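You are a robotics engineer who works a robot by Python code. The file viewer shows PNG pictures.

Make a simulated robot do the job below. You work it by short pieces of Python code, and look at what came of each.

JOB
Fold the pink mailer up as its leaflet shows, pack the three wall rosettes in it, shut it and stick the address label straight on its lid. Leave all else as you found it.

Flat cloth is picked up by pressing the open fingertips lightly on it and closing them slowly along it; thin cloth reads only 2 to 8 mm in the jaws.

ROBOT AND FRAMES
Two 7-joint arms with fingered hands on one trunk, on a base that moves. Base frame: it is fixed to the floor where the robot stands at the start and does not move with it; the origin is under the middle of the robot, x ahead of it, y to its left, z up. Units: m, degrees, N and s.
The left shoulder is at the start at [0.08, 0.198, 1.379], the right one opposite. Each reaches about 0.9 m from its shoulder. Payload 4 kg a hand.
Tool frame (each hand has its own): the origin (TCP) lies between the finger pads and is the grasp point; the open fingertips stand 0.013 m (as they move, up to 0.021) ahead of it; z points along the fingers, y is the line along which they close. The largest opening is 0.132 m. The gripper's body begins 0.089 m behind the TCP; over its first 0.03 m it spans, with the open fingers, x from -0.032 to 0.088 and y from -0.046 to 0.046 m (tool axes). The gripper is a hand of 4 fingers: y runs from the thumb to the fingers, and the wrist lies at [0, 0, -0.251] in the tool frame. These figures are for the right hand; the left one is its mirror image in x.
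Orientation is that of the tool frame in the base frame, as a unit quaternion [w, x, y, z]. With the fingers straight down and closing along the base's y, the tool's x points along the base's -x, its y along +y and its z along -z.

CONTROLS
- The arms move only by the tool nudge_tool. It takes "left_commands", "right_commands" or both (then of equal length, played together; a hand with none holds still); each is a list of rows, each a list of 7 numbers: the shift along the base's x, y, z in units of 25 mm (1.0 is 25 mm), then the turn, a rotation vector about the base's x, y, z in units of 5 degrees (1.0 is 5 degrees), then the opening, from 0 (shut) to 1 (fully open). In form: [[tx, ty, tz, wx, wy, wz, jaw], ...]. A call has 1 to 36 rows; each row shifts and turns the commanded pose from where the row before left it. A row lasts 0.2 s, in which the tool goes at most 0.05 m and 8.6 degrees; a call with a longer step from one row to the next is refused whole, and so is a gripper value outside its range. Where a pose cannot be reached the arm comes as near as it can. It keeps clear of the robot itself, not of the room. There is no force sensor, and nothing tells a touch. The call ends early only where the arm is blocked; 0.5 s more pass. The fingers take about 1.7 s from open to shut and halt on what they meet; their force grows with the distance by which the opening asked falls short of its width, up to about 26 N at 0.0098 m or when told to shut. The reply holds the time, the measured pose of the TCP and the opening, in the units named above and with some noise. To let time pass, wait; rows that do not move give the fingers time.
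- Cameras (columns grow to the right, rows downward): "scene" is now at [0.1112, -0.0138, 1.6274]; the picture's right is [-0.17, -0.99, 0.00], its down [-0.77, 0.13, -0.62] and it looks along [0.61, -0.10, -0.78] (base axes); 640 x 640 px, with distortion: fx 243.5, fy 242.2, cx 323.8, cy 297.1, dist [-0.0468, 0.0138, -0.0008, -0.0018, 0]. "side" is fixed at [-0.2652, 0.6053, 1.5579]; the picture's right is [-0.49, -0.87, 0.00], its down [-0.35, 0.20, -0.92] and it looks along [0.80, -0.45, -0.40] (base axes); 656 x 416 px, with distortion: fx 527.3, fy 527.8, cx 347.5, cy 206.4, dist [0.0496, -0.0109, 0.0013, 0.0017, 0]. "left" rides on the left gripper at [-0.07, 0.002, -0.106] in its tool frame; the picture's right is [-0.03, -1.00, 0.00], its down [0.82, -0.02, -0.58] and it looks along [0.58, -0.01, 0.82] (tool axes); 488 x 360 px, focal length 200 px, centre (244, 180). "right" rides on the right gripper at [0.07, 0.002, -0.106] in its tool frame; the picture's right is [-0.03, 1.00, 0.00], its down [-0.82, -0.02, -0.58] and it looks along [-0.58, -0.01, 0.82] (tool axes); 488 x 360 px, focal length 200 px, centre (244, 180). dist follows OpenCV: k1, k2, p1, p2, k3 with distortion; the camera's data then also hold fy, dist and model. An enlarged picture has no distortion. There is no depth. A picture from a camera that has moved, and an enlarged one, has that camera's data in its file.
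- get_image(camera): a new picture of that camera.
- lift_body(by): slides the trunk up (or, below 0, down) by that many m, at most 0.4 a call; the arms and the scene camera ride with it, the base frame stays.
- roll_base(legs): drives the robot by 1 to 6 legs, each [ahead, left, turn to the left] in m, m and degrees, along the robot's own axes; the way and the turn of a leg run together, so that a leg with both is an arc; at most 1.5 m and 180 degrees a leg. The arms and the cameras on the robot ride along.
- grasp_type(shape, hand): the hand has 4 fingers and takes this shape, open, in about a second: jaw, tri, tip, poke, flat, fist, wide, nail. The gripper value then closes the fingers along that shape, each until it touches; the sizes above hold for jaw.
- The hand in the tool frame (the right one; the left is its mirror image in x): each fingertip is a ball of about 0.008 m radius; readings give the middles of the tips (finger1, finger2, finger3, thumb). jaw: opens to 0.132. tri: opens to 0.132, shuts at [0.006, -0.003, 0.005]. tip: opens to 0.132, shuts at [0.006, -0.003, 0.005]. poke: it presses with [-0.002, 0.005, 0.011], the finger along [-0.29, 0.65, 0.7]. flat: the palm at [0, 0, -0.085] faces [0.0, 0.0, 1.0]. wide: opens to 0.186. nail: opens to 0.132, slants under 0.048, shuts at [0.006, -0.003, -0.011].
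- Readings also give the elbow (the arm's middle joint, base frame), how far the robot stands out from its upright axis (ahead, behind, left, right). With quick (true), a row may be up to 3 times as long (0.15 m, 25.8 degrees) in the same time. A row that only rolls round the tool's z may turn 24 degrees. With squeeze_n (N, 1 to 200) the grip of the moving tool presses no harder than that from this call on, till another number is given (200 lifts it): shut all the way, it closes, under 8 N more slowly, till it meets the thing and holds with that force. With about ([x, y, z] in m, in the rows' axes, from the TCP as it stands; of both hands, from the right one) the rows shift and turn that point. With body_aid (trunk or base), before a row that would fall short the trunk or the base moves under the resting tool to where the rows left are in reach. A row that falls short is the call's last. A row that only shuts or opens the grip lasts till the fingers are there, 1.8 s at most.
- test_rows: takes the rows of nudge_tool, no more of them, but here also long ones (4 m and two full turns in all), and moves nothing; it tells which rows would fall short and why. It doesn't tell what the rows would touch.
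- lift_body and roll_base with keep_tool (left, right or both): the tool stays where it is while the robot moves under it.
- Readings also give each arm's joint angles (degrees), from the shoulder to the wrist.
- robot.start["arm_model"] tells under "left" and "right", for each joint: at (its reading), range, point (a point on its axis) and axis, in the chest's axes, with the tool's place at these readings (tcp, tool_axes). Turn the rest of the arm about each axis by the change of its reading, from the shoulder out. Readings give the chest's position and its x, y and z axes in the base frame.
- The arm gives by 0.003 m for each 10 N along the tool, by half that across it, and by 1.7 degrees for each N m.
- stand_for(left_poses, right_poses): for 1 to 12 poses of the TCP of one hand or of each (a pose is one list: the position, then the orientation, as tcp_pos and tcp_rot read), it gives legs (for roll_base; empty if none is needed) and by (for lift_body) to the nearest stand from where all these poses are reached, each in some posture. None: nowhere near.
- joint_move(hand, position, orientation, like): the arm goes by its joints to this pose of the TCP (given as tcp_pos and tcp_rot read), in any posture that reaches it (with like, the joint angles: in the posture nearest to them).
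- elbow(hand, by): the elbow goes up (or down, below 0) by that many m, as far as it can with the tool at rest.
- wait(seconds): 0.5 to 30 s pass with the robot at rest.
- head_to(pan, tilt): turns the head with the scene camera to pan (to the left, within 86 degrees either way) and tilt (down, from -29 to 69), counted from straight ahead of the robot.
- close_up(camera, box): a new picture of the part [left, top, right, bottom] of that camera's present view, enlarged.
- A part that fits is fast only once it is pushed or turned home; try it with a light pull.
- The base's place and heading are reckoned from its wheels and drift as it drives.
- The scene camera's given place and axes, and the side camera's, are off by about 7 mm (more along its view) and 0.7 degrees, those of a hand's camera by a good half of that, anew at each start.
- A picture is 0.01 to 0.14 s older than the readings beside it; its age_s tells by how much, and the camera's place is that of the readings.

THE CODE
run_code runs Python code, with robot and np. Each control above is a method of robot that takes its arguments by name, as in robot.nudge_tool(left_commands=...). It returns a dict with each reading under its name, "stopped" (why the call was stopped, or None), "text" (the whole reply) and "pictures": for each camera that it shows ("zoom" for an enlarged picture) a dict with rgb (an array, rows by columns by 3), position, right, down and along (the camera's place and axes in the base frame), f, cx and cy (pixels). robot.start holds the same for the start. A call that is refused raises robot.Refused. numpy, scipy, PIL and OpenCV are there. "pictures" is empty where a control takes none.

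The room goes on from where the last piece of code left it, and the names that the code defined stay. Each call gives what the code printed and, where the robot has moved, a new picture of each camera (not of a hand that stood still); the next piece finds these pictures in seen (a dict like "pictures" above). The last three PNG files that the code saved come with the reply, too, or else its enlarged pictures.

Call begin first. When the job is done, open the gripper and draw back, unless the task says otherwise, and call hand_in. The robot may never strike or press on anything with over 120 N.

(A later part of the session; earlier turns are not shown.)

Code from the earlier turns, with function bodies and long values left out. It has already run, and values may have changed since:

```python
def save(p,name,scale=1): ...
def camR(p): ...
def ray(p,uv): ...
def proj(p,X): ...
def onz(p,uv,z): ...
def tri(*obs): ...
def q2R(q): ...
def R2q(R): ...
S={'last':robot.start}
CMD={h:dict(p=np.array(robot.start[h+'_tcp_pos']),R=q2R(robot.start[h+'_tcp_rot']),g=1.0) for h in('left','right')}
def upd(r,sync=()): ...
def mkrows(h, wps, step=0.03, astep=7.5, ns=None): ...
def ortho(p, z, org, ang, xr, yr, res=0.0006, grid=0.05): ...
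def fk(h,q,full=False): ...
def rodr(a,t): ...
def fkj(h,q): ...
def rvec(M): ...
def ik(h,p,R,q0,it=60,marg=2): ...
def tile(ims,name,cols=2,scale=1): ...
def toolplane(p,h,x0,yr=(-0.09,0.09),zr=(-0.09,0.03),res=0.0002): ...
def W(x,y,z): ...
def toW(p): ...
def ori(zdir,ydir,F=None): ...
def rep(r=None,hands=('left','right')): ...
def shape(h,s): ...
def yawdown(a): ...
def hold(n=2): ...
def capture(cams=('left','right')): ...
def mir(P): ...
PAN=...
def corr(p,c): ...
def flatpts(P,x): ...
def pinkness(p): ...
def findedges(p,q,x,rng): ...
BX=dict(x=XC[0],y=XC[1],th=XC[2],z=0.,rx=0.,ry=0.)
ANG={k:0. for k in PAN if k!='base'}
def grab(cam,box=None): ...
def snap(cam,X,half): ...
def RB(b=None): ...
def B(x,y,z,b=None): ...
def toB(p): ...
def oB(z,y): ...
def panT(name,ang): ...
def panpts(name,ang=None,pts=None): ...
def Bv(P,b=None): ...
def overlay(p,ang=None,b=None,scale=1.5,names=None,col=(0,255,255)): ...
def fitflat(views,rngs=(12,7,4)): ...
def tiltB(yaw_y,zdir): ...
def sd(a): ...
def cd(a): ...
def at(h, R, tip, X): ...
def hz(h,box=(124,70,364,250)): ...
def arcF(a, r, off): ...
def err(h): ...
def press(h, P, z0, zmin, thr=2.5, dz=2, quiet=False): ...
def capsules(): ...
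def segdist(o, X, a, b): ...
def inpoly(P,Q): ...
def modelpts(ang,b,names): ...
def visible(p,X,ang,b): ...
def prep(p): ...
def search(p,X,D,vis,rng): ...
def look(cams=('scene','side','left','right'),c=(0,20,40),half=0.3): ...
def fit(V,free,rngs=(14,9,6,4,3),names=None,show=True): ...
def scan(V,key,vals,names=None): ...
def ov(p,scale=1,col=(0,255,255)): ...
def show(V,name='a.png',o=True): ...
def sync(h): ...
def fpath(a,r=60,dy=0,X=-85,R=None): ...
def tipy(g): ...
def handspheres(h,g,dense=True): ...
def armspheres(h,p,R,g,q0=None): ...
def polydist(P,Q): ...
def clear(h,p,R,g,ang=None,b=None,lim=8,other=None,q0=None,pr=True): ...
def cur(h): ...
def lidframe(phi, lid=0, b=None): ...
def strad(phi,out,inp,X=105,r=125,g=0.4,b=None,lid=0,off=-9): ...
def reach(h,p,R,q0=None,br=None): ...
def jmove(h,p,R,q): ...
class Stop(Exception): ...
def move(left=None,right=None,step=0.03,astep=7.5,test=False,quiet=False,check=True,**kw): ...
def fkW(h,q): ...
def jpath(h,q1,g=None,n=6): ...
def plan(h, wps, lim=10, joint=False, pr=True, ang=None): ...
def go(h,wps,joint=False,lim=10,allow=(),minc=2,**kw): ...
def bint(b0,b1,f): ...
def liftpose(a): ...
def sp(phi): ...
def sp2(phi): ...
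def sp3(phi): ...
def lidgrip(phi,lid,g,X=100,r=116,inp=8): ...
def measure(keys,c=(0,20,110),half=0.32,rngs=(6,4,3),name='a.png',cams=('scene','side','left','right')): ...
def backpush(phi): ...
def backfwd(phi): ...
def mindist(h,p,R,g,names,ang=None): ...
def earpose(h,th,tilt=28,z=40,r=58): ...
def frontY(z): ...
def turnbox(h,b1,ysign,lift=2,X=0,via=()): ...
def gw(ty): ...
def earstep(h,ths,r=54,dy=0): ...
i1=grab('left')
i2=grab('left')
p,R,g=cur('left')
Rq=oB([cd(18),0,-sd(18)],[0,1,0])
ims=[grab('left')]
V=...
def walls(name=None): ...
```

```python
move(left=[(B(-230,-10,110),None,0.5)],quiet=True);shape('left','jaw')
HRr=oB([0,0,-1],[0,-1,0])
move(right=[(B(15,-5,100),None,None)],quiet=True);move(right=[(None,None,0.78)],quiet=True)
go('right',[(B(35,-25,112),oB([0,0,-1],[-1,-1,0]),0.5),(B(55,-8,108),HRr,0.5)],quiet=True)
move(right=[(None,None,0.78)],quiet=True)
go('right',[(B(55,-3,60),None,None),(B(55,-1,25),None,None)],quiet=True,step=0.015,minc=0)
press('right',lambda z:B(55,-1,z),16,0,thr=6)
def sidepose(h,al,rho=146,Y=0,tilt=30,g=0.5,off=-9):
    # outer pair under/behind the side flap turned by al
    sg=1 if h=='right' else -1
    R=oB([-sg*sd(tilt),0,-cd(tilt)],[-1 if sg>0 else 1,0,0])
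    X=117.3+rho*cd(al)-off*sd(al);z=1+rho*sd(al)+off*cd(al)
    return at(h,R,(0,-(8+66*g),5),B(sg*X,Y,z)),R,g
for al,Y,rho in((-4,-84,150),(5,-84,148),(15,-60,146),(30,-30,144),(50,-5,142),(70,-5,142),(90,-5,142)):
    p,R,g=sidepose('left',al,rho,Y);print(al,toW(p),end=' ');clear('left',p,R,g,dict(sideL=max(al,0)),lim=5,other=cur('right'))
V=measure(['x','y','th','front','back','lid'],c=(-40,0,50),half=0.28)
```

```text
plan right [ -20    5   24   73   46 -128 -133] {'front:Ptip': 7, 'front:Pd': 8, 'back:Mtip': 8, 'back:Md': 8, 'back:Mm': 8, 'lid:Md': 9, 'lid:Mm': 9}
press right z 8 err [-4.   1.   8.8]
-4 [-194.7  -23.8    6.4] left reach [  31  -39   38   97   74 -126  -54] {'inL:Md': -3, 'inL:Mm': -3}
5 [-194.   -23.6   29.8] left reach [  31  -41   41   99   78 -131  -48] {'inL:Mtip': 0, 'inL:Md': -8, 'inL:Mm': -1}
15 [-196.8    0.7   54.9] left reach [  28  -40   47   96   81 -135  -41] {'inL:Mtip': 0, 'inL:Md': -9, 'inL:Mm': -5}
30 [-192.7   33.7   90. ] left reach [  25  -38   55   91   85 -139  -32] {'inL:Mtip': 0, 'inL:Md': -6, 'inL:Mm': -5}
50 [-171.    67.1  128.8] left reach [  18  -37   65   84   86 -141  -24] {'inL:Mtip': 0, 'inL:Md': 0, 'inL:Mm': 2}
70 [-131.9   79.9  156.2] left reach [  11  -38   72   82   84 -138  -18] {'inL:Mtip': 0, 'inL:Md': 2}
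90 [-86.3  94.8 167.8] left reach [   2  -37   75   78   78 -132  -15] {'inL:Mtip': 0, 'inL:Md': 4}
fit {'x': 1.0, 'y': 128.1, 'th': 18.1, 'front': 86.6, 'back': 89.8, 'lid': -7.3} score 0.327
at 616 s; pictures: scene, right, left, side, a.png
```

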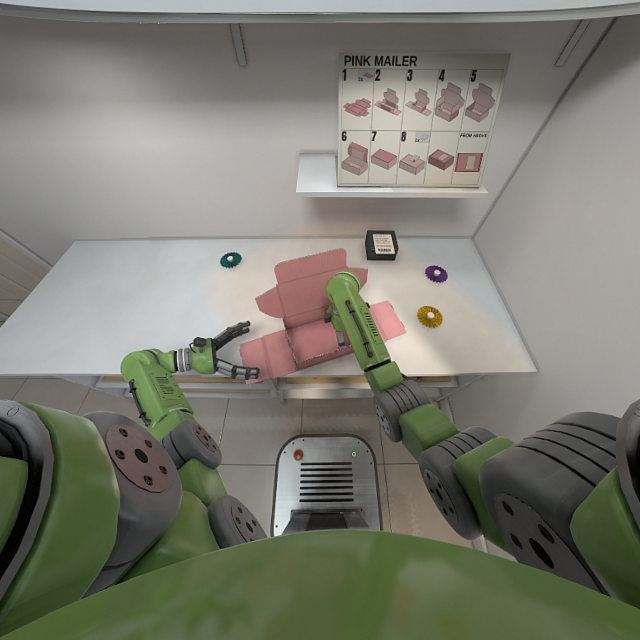

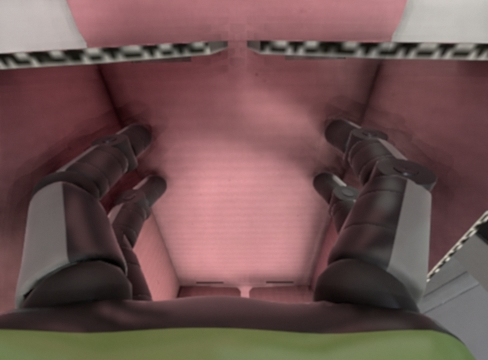

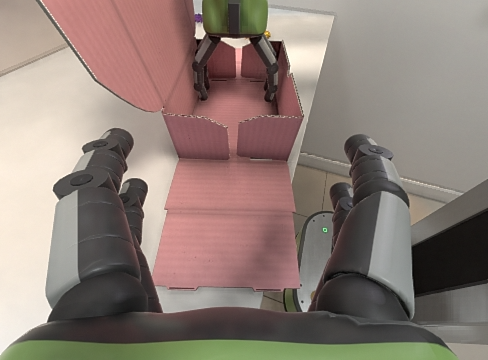

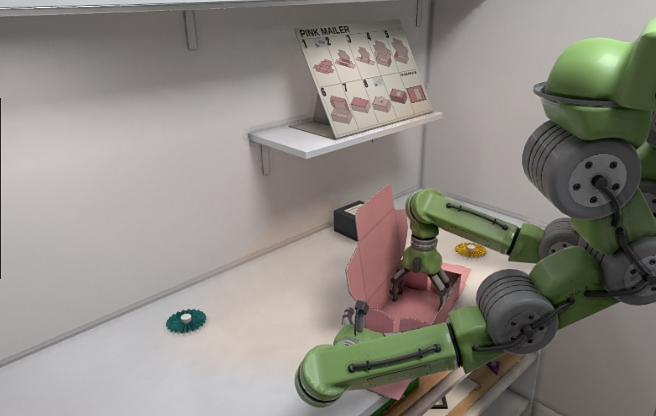

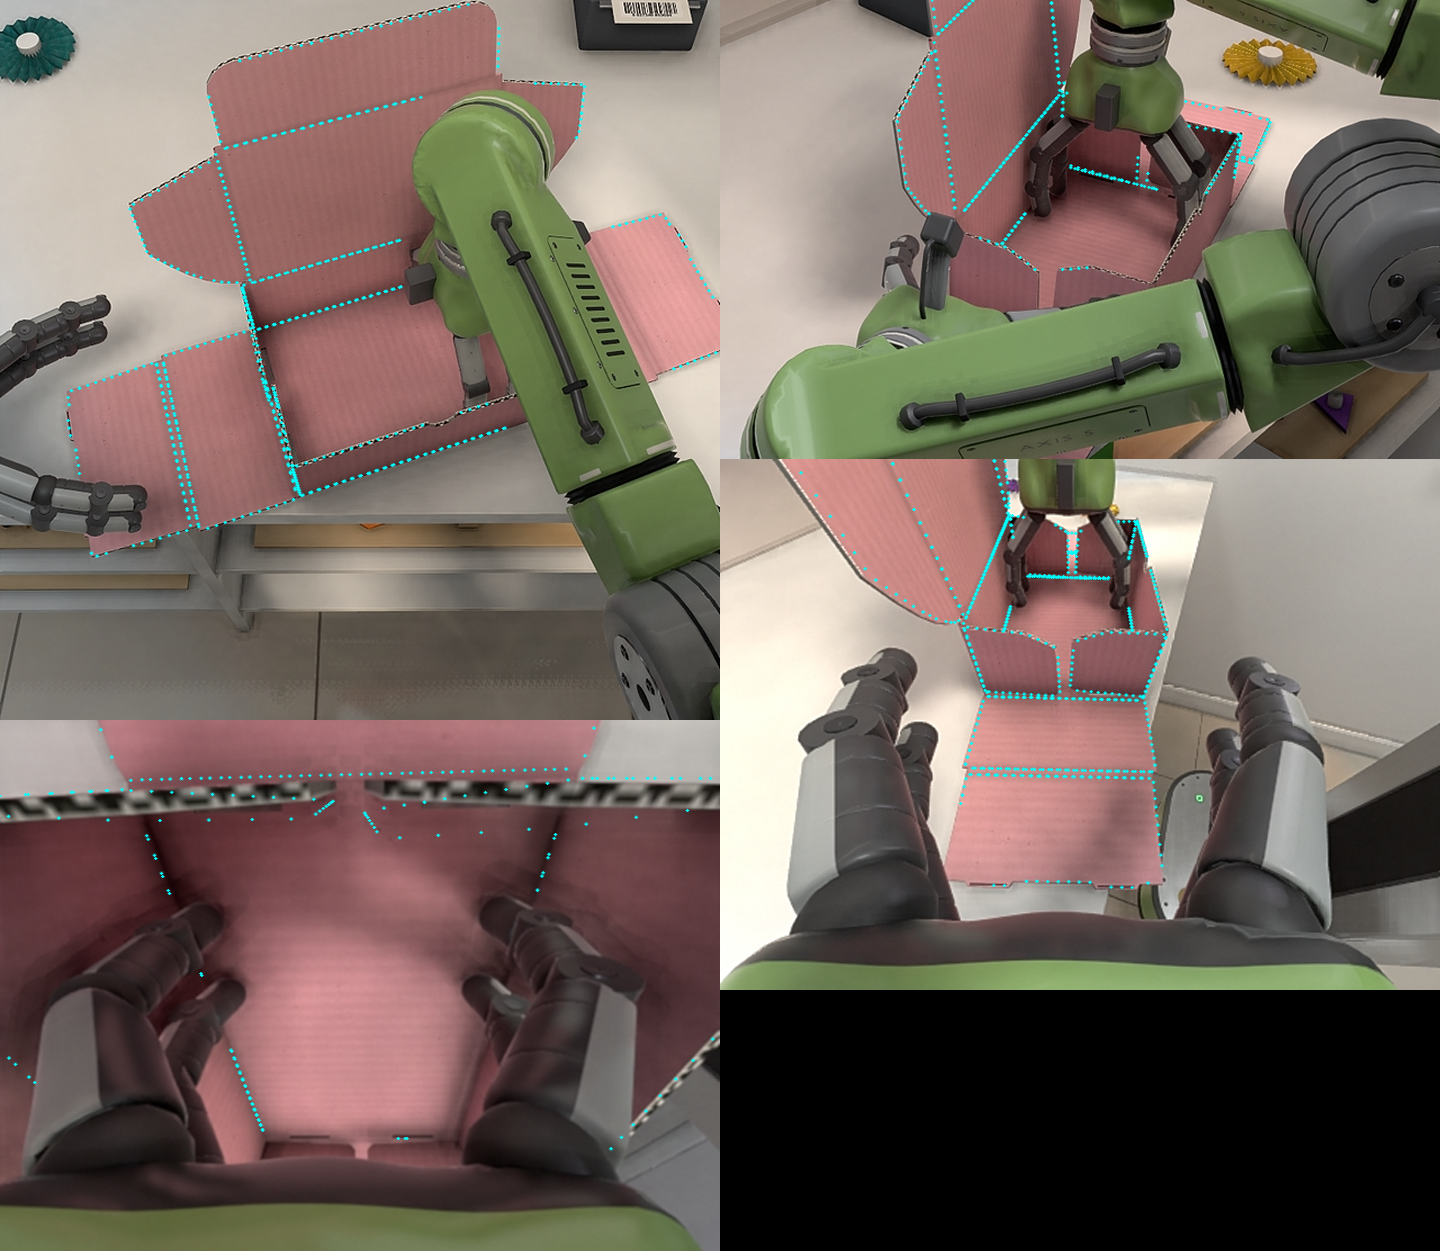

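```python
print(PAN); print(ANG); print(BX)
rep()
```

```text
{'base': (None, [(-121, -78.3), (121, -78.3), (121, 78.3), (-121, 78.3)], None, None), 'front': ('base', [(-118.3, -78.3), (-118.3, -156.5), (-11, -156.5), (-8, -148.7), (0, -145.5), (8, -148.7), (11, -156.5), (118.3, -156.5), (118.3, -78.3)], (0, -78.3), (-1, 0)), 'back': ('base', [(-118.3, 78.3), (118.3, 78.3), (118.3, 157.8), (-118.3, 157.8)], (0, 78.3), (1, 0)), 'lid': ('back', [(-110.5, 157.8), (110.5, 157.8), (110.5, 312.5), (-110.5, 312.5)], (0, 157.8), (1, 0)), 'tuck': ('lid', [(105, 312.5), (105, 365.3), (103.5, 373), (99, 379.5), (92.6, 383.8), (85, 385.3), (-85, 385.3), (-92.6, 383.8), (-99, 379.5), (-103.5, 373), (-105, 365.3), (-105, 312.5)], (0, 312.5), (1, 0)), 'eFR': ('front', [(118.3, -81), (189, -81), (192, -84), (192, -138.5), (166, -151), (118.3, -154.3)], (118.3, 0), (0, -1)), 'eBR': ('back', [(118.3, 82.5), (189, 82.5), (192, 85.5), (192, 140), (167, 153), (118.3, 156)], (118.3, 0), (0, -1)), 'sideR': ('base', [(121, -79.7), (201, -79.7), (201, 79.7), (121, 79.7)], (121, 0), (0, -1)), 'stripR': ('sideR', [(201, -76.5), (207, -76.5), (207, 76.5), (201, 76.5)], (201, 0), (0, -1)), 'inR': ('stripR', [(207, -76.2), (284.3, -72.7), (284.3, -57), (287, -55), (287, -29), (284.3, -27), (284.3, 27), (287, 29), (287, 55), (284.3, 57), (284.3, 72.7), (207, 76.2)], (207, 0), (0, -1)), 'wingR': ('lid', [(110.5, 160.5), (118, 162), (130, 167.5), (145, 179.5), (160, 197), (179.4, 226), (179.4, 281), (110.5, 305.5)], (110.5, 0), (0, -1)), 'eFL': ('front', [(-118.3, -81), (-189, -81), (-192, -84), (-192, -138.5), (-166, -151), (-118.3, -154.3)], (-118.3, 0), (0, 1)), 'eBL': ('back', [(-118.3, 82.5), (-189, 82.5), (-192, 85.5), (-192, 140), (-167, 153), (-118.3, 156)], (-118.3, 0), (0, 1)), 'sideL': ('base',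 [(-121, -79.7), (-201, -79.7), (-201, 79.7), (-121, 79.7)], (-121, 0), (0, 1)), 'stripL': ('sideL', [(-201, -76.5), (-207, -76.5), (-207, 76.5), (-201, 76.5)], (-201, 0), (0, 1)), 'inL': ('stripL', [(-207, -76.2), (-284.3, -72.7), (-284.3, -57), (-287, -55), (-287, -29), (-284.3, -27), (-284.3, 27), (-287, 29), (-287, 55), (-284.3, 57), (-284.3, 72.7), (-207, 76.2)], (-207, 0), (0, 1)), 'wingL': ('lid', [(-110.5, 160.5), (-118, 162), (-130, 167.5), (-145, 179.5), (-160, 197), (-179.4, 226), (-179.4, 281), (-110.5, 305.5)], (-110.5, 0), (0, 1))}
{'front': np.float64(86.62506433457426), 'back': np.float64(89.8119348382095), 'lid': np.float64(-7.334214052302912), 'tuck': np.float64(-0.34466188827731903), 'eFR': np.float64(96.0802369563148), 'eBR': np.float64(93.48015666417176), 'sideR': 0.0, 'stripR': 0.0, 'inR': 0.0, 'wingR': np.float64(-0.05577972922398645), 'eFL': np.float64(91.86230627464609), 'eBL': np.float64(86.87238673172578), 'sideL': 0.0, 'stripL': 0.0, 'inL': 0.0, 'wingL': 0}
{'x': np.float64(0.9582556895730694), 'y': np.float64(128.06891098433695), 'th': np.float64(18.09256033921379), 'z': 0, 'rx': 0, 'ry': 0}
left W [-214.6   45.1  113. ] err [ 0.  -2.4  3. ] deg [ 0.1 -0.3 -0.1] w 0.1321 J [  47  -34   82   28  121 -144   33]
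right W [ 49.4 145.7  16.8] err [-4.   1.   8.8] deg [-0.1 -0.1  0.1] w 0.1033 J [ -20    5   25   73   47 -130 -132]
 t 616.5 chest z 1.3292
at 616 s; pictures: none, as the robot has not moved
```

```python
V=look(c=(-40,0,50),half=0.3);show(V,'a.png');show(V,'b.png',o=False)
```

```text
at 616 s; pictures: a.png, b.png
```

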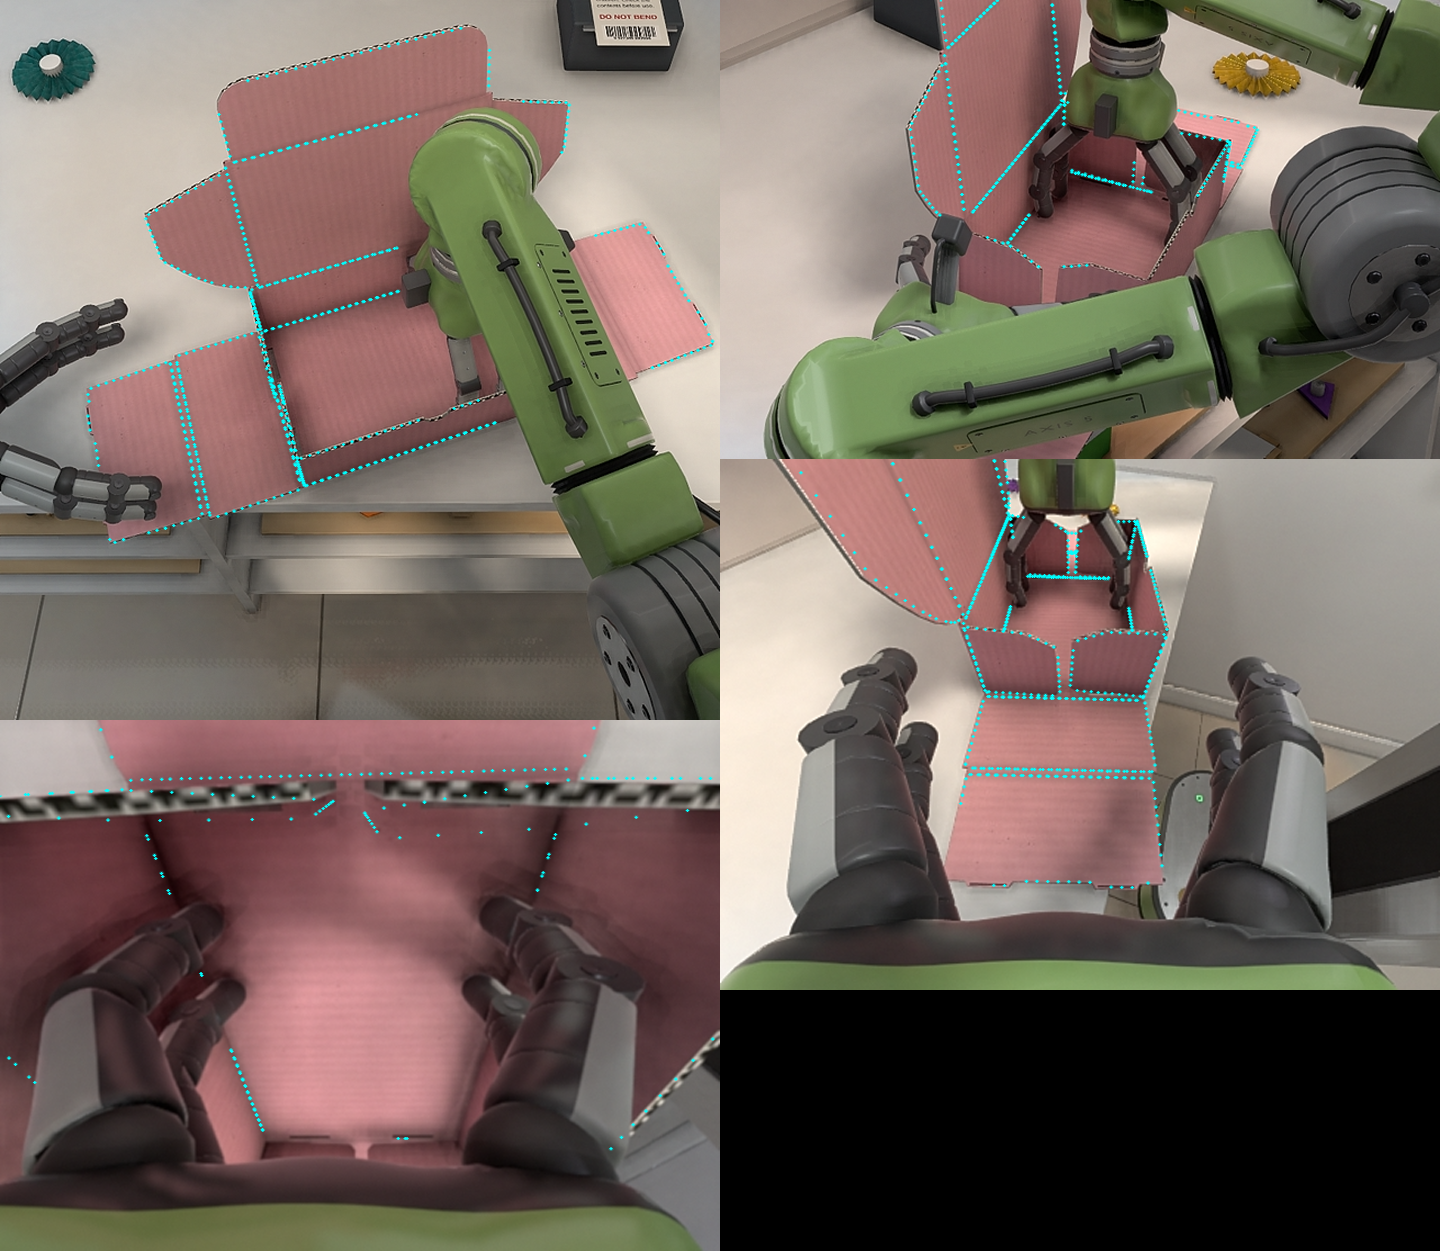

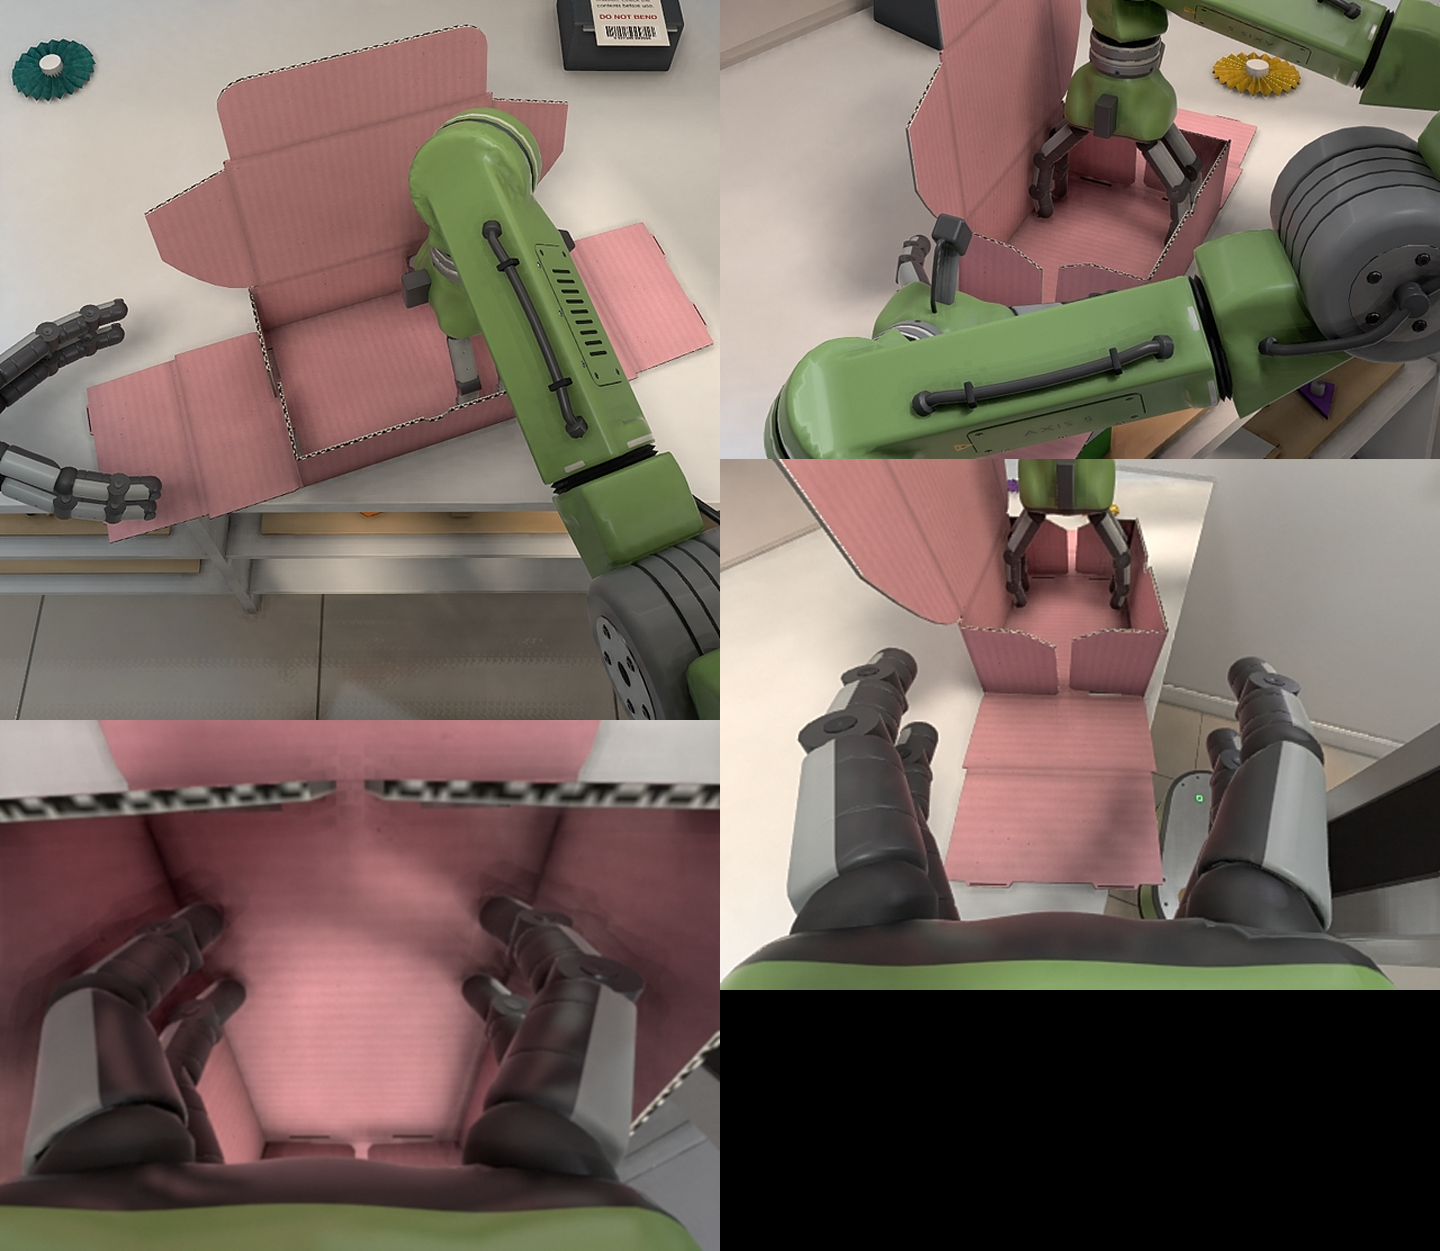

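```python
h='left'
for tilt in (45,55,65):
    for al,Y,rho in [(-4,-80,175),(-4,-80,146),(5,-80,146),(15,-60,146)]:
        p,R,g=sidepose(h,al,rho,Y,tilt=tilt,g=0.6)
        print(tilt,al,rho,end=' ');clear(h,p,R,g,ang={'sideL':max(al,0)},lim=8,other=cur('right'))
```

```text
45 -4 175 left reach [  48  -36   43   82   97 -143  -56] {}
45 -4 146 left reach [  42  -39   45   83   92 -135  -57] {'inL:Md': -1, 'inL:Mm': -3}
45 5 146 left reach [  42  -42   49   85   96 -139  -52] {'inL:Mtip': 0, 'inL:Md': -8, 'inL:Mm': -2}
45 15 146 left reach [  40  -41   54   83   99 -142  -46] {'inL:Mtip': 0, 'inL:Md': -7, 'inL:Mm': -4}
55 -4 175 left reach [  54  -33   48   70  110 -152  -54] {}
55 -4 146 left reach [  49  -37   48   72  105 -143  -57] {'inL:Md': 1, 'inL:Mm': 1}
55 5 146 left reach [  49  -40   53   73  110 -148  -52] {'inL:Mtip': 0, 'inL:Md': -6, 'inL:Mm': -1}
55 15 146 left reach [  47  -40   58   72  112 -148  -46] {'inL:Mtip': 0, 'inL:Md': -4, 'inL:Mm': -2}
65 -4 175 left reach [  59  -29   52   54  124 -162  -51] {}
65 -4 146 left reach [  54  -32   50   59  118 -153  -55] {'inL:Md': 4, 'inL:Mm': 5}
65 5 146 left reach [  54  -37   57   59  123 -158  -49] {'inL:Mtip': 0, 'inL:Md': -3, 'inL:Mm': 1}
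65 15 146 left reach [  52  -37   61   59  125 -157  -45] {'inL:Mtip': 0, 'inL:Md': -1, 'inL:Mm': 1}
at 616 s; pictures: none, as the robot has not moved
```

```python
h='left'
for al,Y,rho in [(-4,-80,175),(-4,-80,146),(5,-80,146),(15,-60,146),(30,-30,144),(50,-5,142)]:
    p,R,g=sidepose(h,al,rho,Y,tilt=55,g=0.3)
    print(al,rho,end=' ');clear(h,p,R,g,ang={'sideL':max(al,0)},lim=8,other=cur('right'))
p,R,g=sidepose(h,-4,178,-80,tilt=55,g=0.3)
up=p+np.array([0,0,0.09])
p0,R0,g0=cur(h)
go(h,[(B(-275,-70,120),R0,0.3),(up,R,0.3),(p,R,g)])
V=look(c=(-200,-40,30),half=0.2);show(V,'a.png')
```

```text
-4 175 left reach [  56  -29   43   68  109 -152  -57] {}
-4 146 left reach [  51  -33   44   70  104 -144  -60] {'inL:Md': 6, 'inL:Mm': 7}
5 146 left reach [  51  -36   50   71  109 -148  -54] {'inL:Mtip': 0, 'inL:Md': -2, 'inL:Mm': 2}
15 146 left reach [  49  -37   54   70  111 -149  -49] {'inL:Mtip': 0, 'inL:Md': 0, 'inL:Mm': 3}
30 144 left reach [  44  -36   60   69  113 -147  -43] {'inL:Mtip': 0, 'inL:Md': 1, 'inL:Mm': 7}
50 142 left reach [  37  -36   65   69  111 -142  -38] {'inL:Mtip': 0, 'inL:Md': 3}
plan left [  56  -33   54   59  104 -148  -63] {'NOREACH': -1}
Traceback (most recent call last):
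  File "code78", line 8, in <module>
    go(h,[(B(-275,-70,120),R0,0.3),(up,R,0.3),(p,R,g)])
    ~~^^^^^^^^^^^^^^^^^^^^^^^^^^^^^^^^^^^^^^^^^^^^^^^^^
  File "code41", line 27, in go
    if bad: raise Stop('collision planned '+str(bad))
            ^^^^^^^^^^^^^^^^^^^^^^^^^^^^^^^^^^^^^^^^^
Stop: collision planned {'NOREACH': -1}
at 616 s; pictures: none, as the robot has not moved
```

```python
h='left'
p,R,g=sidepose(h,-4,178,-80,tilt=55,g=0.3)
Ra=oB([sd(50),0,-cd(50)],[0,1,0]);Rb=oB([sd(50),0,-cd(50)],[1,0,0])
for wps in ([(B(-255,-40,100),Ra,0.3)],[(B(-255,-40,100),Ra,0.3),(B(-275,-70,90),Rb,0.3)],[(B(-255,-40,100),Ra,0.3),(B(-275,-70,90),Rb,0.3),(p,R,g)]):
    plan(h,wps)
```

```text
plan left [  46  -51   90   48   99 -138   32] {}
plan left [  52  -47   72   67  114 -158  -43] {}
plan left [  56  -31   49   63  106 -150  -60] {'inL:Mtip': 8}
at 616 s; pictures: none, as the robot has not moved
```

```python
go(h,[(B(-255,-40,100),Ra,0.3),(B(-285,-75,90),Rb,0.3),(p+np.array([0,0,0.02]),R,g),(p,R,g)])
V=look(c=(-230,-40,20),half=0.17);show(V,'a.png')
```

```text
plan left [  56  -31   48   63  107 -150  -60] {'inL:Mtip': 9}
left wanted [-242.6  -35.7    5.2] got [-220.8   29.3  106.1]
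Traceback (most recent call last):
  File "code80", line 1, in <module>
    go(h,[(B(-255,-40,100),Ra,0.3),(B(-285,-75,90),Rb,0.3),(p+np.array([0,0,0.02]),R,g),(p,R,g)])
    ~~^^^^^^^^^^^^^^^^^^^^^^^^^^^^^^^^^^^^^^^^^^^^^^^^^^^^^^^^^^^^^^^^^^^^^^^^^^^^^^^^^^^^^^^^^^^
  File "code41", line 28, in go
    return move(**{h:w},**kw)
  File "code37", line 24, in move
    raise Stop(str(r['stopped'])+str(odd))
Stop: stopped in row 3 (left hand): the arm was blocked (arm near the robot's body); the commanded pose is now the measured one["stopped in row 3 (left hand): the arm was blocked (arm near the robot's body); the commanded pose is now the measured one"]
at 618 s; pictures: scene, left, side
```

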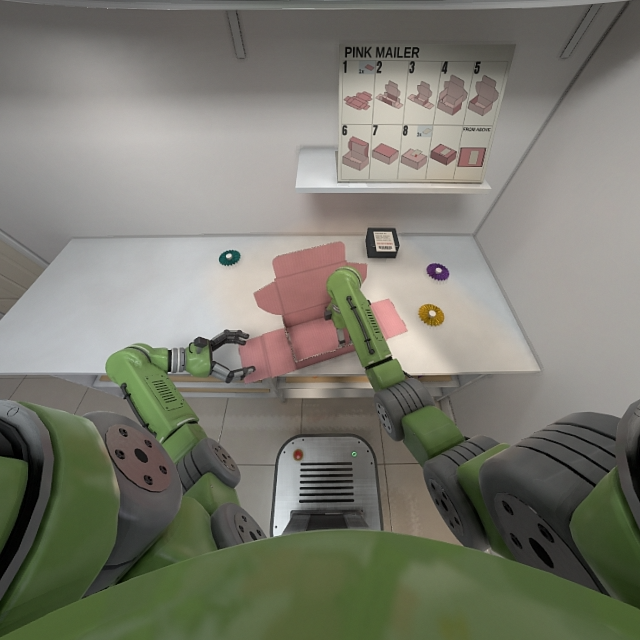

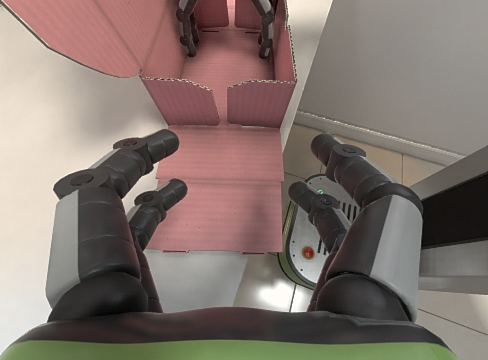

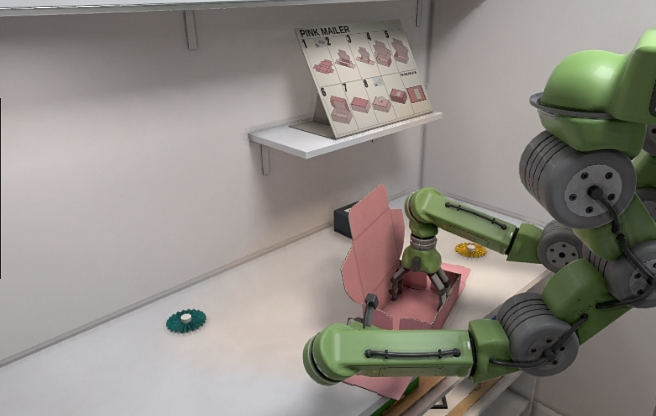

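```python
rep();print(S['last']['left_elbow'] if 'left_elbow' in S['last'] else [k for k in S['last']])
r=robot.elbow(hand='left',by=0.08);print(r['text'][:900]);S['last']=r;rep()
```

```text
left W [-220.8   29.3  106.1] err [0. 0. 0.] deg [0. 0. 0.] w 0.0833 J [  47  -39   71   58  122 -153   50]
right W [ 50.7 146.2  18.2] err [-2.7  1.4 10.2] deg [-0.2  0.2  0.1] w 0.1042 J [ -20    1   36   67   48 -131 -131]
 t 618.2 chest z 1.3134
[0.1728, 0.0279, 1.0615]
t: 619.8
left_tcp_pos: [0.4404, 0.1197, 0.9047]
left_tcp_rot: [0.449, 0.402, 0.762, -0.234]
left_grip_width: 0.0389
left_shape: jaw
left_fingertips: [[-0.0182, 0.0283, 0.0057], [0.018, 0.0268, 0.0044], [0.019, -0.0276, 0.0055], [-0.0175, -0.0281, 0.0043]]
left_joint angles: [46.9, -38.7, 71.5, 57.3, 121.3, -151.9, 48.7]
left_elbow: [0.1783, 0.0309, 1.0634]
left hand out of reach, approached as far as the arm can: row 1
right_tcp_pos: [0.6274, -0.1097, 0.817]
right_tcp_rot: [0.0, 0.884, -0.467, -0.001]
right_grip_width: 0.1031
right_shape: jaw
right_fingertips: [[0.0173, 0.0601, 0.0051], [-0.0183, 0.0598, 0.0046], [-0.0182, -0.0599, 0.0049], [0.0183, -0.0602, 0.0046]]
right_joint angles: [-20.3, 1.1, 34.8, 67.2, 46.7, -129.5, -131.6]
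right_elbow: [0.3811, -0.2913, 1.0363]
trunk travel left (down, up): [-0.723, 0.117]
robot x, y, heading: [0.1407, -0.1969, 15.3]
stands out: [0.571, 0.275, 
left W [-221.1   29.1  104.5] err [-0.3 -0.2 -1.6] deg [ 0.1 -0.1 -0. ] w 0.0389 J [  47  -39   72   57  121 -152   49]
right W [ 51.1 145.1  16.8] err [-2.3  0.4  8.8] deg [-0.1  0.1  0.1] w 0.1031 J [ -20    1   35   67   47 -130 -132]
 t 619.8 chest z 1.3173
at 620 s; pictures: scene, left, side
```

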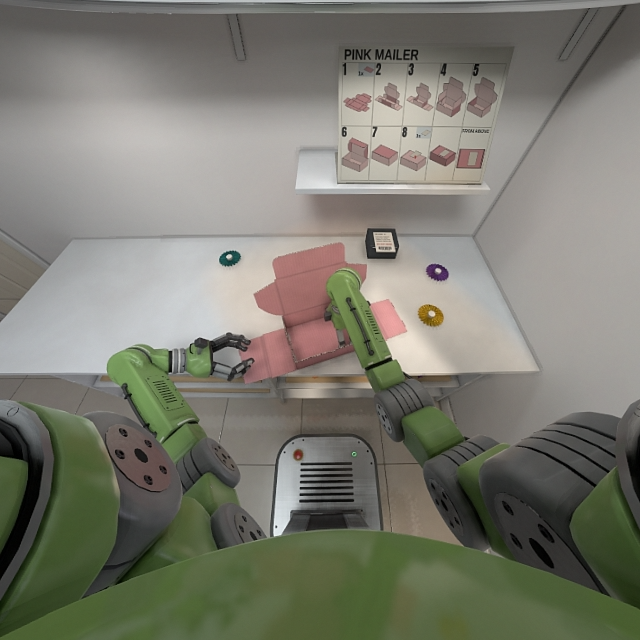

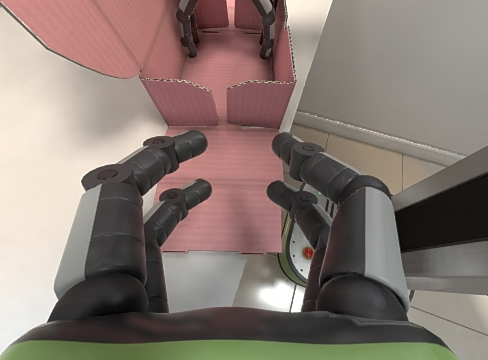

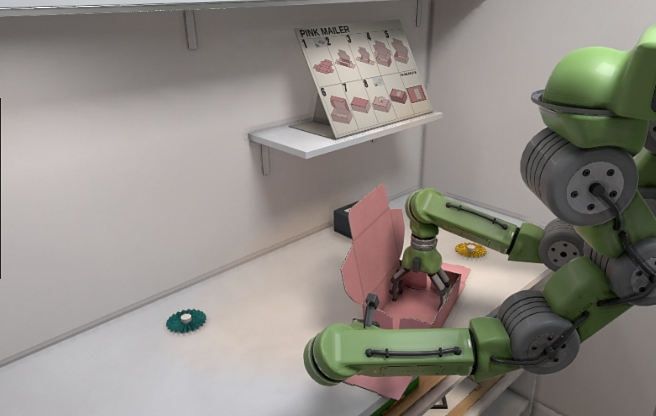

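```python
AM=robot.start['arm_model']['left']
print(AM)
print(toW(S['last']['chest position']),toW(S['last']['left_elbow']),toW(S['last']['right_elbow']))
```

```text
{'at': [-21.07, -34.15, 68.63, 81.76, 111.79, 157.39, -137.13], 'range': [[-107.0, 107.0], [-66.0, 124.0], [-26.0, 95.0], [2.0, 147.0], [-164.0, 164.0], [-164.0, 164.0], [-172.0, 172.0]], 'point': [[0.0787, 0.1978, 0.1002], [0.0788, 0.1978, 0.0002], [-0.0091, 0.2317, -0.1389], [0.1075, 0.1868, -0.2568], [0.204, 0.1496, -0.2459], [0.3776, 0.0827, -0.1539], [0.3777, 0.0827, -0.2239]], 'axis': [[-0.0009, 0.0002, 1.0], [-0.3595, -0.9331, -0.0001], [-0.3595, -0.9331, -0.0001], [-0.3595, -0.9331, -0.0001], [-0.8365, 0.3223, -0.4431], [-0.6353, 0.5892, 0.4992], [-0.0011, 0.0004, 1.0]], 'slides': [False, False, False, False, False, False, False], 'tcp': [0.3779, 0.0826, -0.4053], 'tool_axes': [[-1.0, -0.0002, -0.0011], [-0.0002, 1.0, -0.0004], [0.0011, -0.0004, -1.0]]}
[   2.5 -342.9  517.1] [-208.5 -247.4  263.2] [ 157.3 -141.9  236.1]
at 620 s; pictures: none, as the robot has not moved
```

```python
r=robot.lift_body(by=0.08,keep_tool='both');upd(r);print(r['stopped']);rep()
CMD['left']['g']=0.3
sync(['left'])
p,R,g=sidepose(h,-4,178,-80,tilt=55,g=0.3)
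wps=[(B(-255,-40,100),Ra,0.3),(B(-285,-75,90),Rb,0.3),(p+np.array([0,0,0.02]),R,g),(p,R,g)]
for k in range(1,5): plan(h,wps[:k])
```

```text
None
left W [-219.7   29.3  105.3] err [ 1.1 -0.  -0.8] deg [ 0.1 -0.1 -0. ] w 0.0392 J [  47  -34   64   52  111 -143   35]
right W [ 50.  145.5  15.7] err [-3.4  0.7  7.7] deg [-0.   0.2  0.1] w 0.1026 J [ -20    1   35   58   38 -115 -140]
 t 623.1 chest z 1.368
sync left [ 1.   0.2 -0.9]
Traceback (most recent call last):
  File "code34", line 31, in clear
    C,rad,lab,ok,q=armspheres(h,p,R,g,q0);Cb=RB(b).inv().apply(C-Bv([0,0,0],b))*1000;hits={}
                   ~~~~~~~~~~^^^^^^^^^^^^
  File "code34", line 19, in armspheres
    Sx,lab=handspheres(h,g);C=np.array(p)+R.apply(Sx[:,:3]/1000);rad=list(Sx[:,3]);ok,q=reach(h,p,R,q0)
                                                                                        ~~~~~^^^^^^^^^^
  File "code35", line 5, in reach
    q,ok=ik(h,pp,RR,q0)
         ~~^^^^^^^^^^^^
  File "code8", line 19, in ik
    rg=np.array(AM[h]['range']);lo=rg[:,0]+marg;hi=rg[:,1]-marg
                ~~^^^
KeyError: 'left'
at 625 s; pictures: scene, side
```

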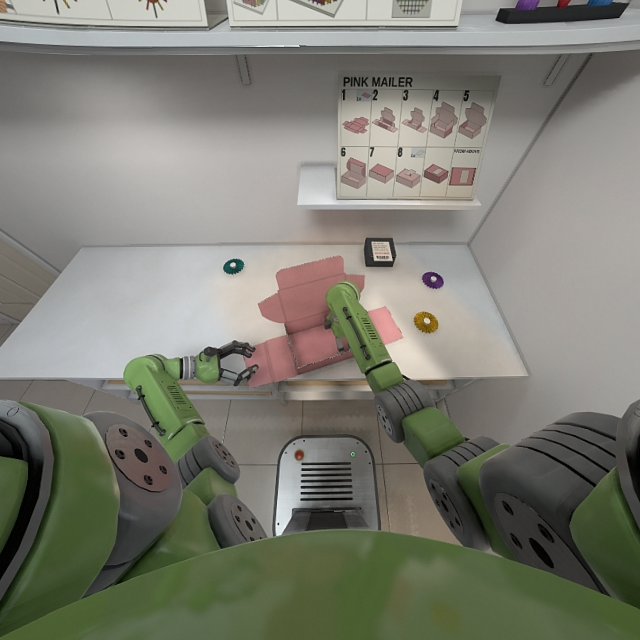

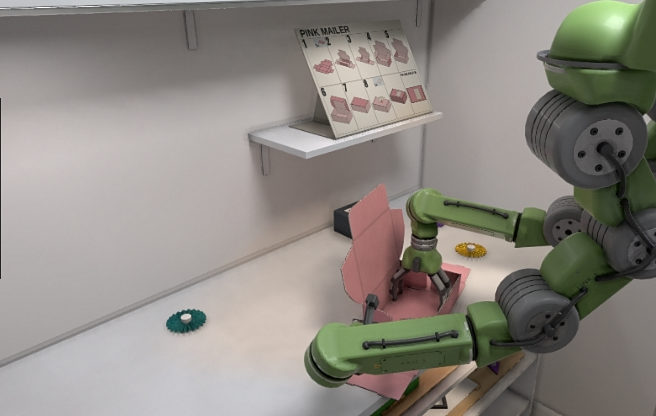

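```python
AM=robot.start['arm_model']
for k in range(1,5): plan(h,wps[:k])
go(h,wps,step=0.02,astep=6)
V=look(c=(-230,-40,20),half=0.17);show(V,'a.png')
```

```text
plan left [  46  -40   67   62  101 -142   35] {}
plan left [  55  -36   53   75  117 -162  -42] {}
plan left [  57  -23   32   72  108 -152  -59] {'inL:Mtip': 9}
plan left [  57  -19   26   71  104 -147  -64] {'inL:Mtip': 9}
plan left [  57  -19   26   71  104 -147  -64] {'inL:Mtip': 9}
left W [-243.6  -37.9    4.9] err [-1.  -2.2 -0.3] deg [-0.   0.1 -0.1] w 0.0392 J [  57  -24   39   60   98 -141  -72]
 t 629.7 chest z 1.3742
at 630 s; pictures: scene, left, side, a.png
```

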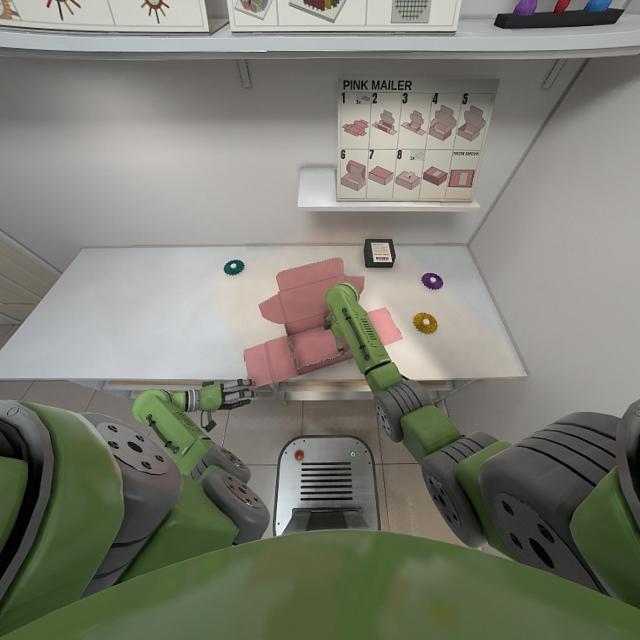

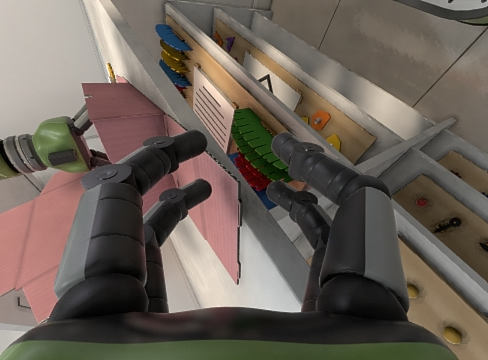

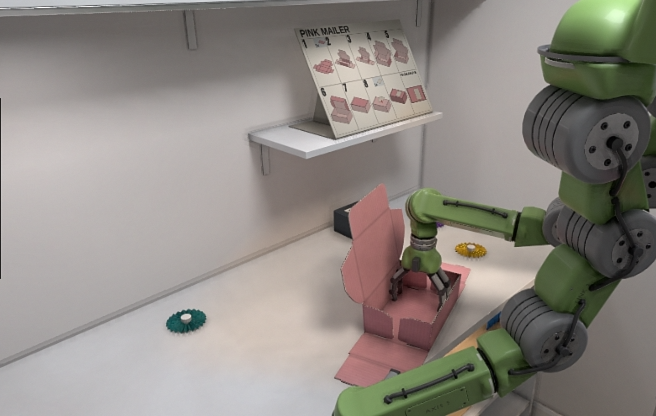

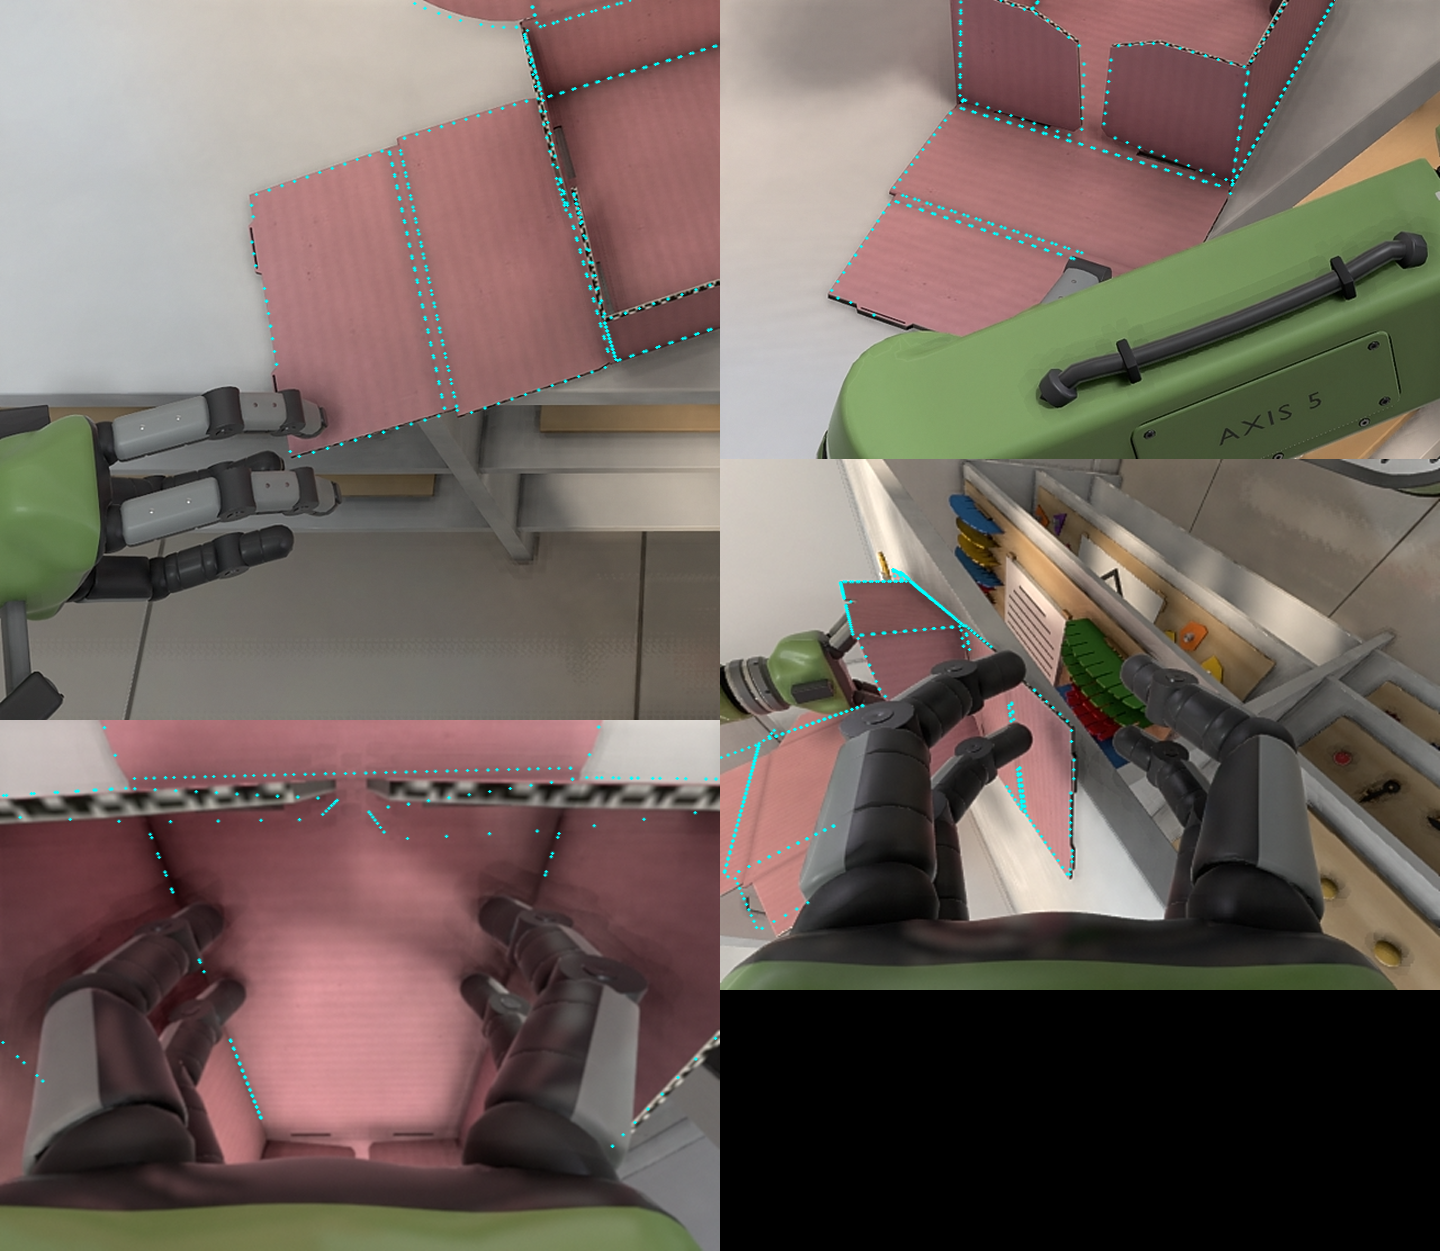

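```python
h='left'
go(h,[sidepose(h,-4,146,-79,tilt=55,g=0.3)],step=0.01,allow=('inL',))
move(left=[sidepose(h,al,146,Y,tilt=55,g=0.3) for al,Y in [(0,-79),(5,-79),(10,-74),(15,-62),(20,-48)]],step=0.008,astep=3)
ANG['sideL']=16;ANG['stripL']=3;ANG['inL']=3
V=look(c=(-170,-10,30),half=0.2);fit(V,['sideL','stripL','inL'],rngs=(8,5,3));show(V,'a.png')
```

```text
plan left [  51  -27   38   64   96 -135  -72] {'inL:Md': 6, 'inL:Mm': 7, 'TABLE:Mtip': 7, 'TABLE:Md': 9}
left W [-213.3  -24.8    7.1] err [-0.8  0.  -0.4] deg [-0.   0.  -0.1] w 0.0392 J [  51  -28   39   65   97 -136  -71]
 t 631.2 chest z 1.3693
left W [-219.9    5.3   67.7] err [-2.2 -0.8 -0.4] deg [-0.   0.  -0.1] w 0.0386 J [  48  -32   50   66  105 -142  -57]
 t 634.2 chest z 1.3693
fit {'sideL': 18.9, 'stripL': 18.9, 'inL': -15.5} score 0.154
at 634 s; pictures: scene, left, side, a.png
```

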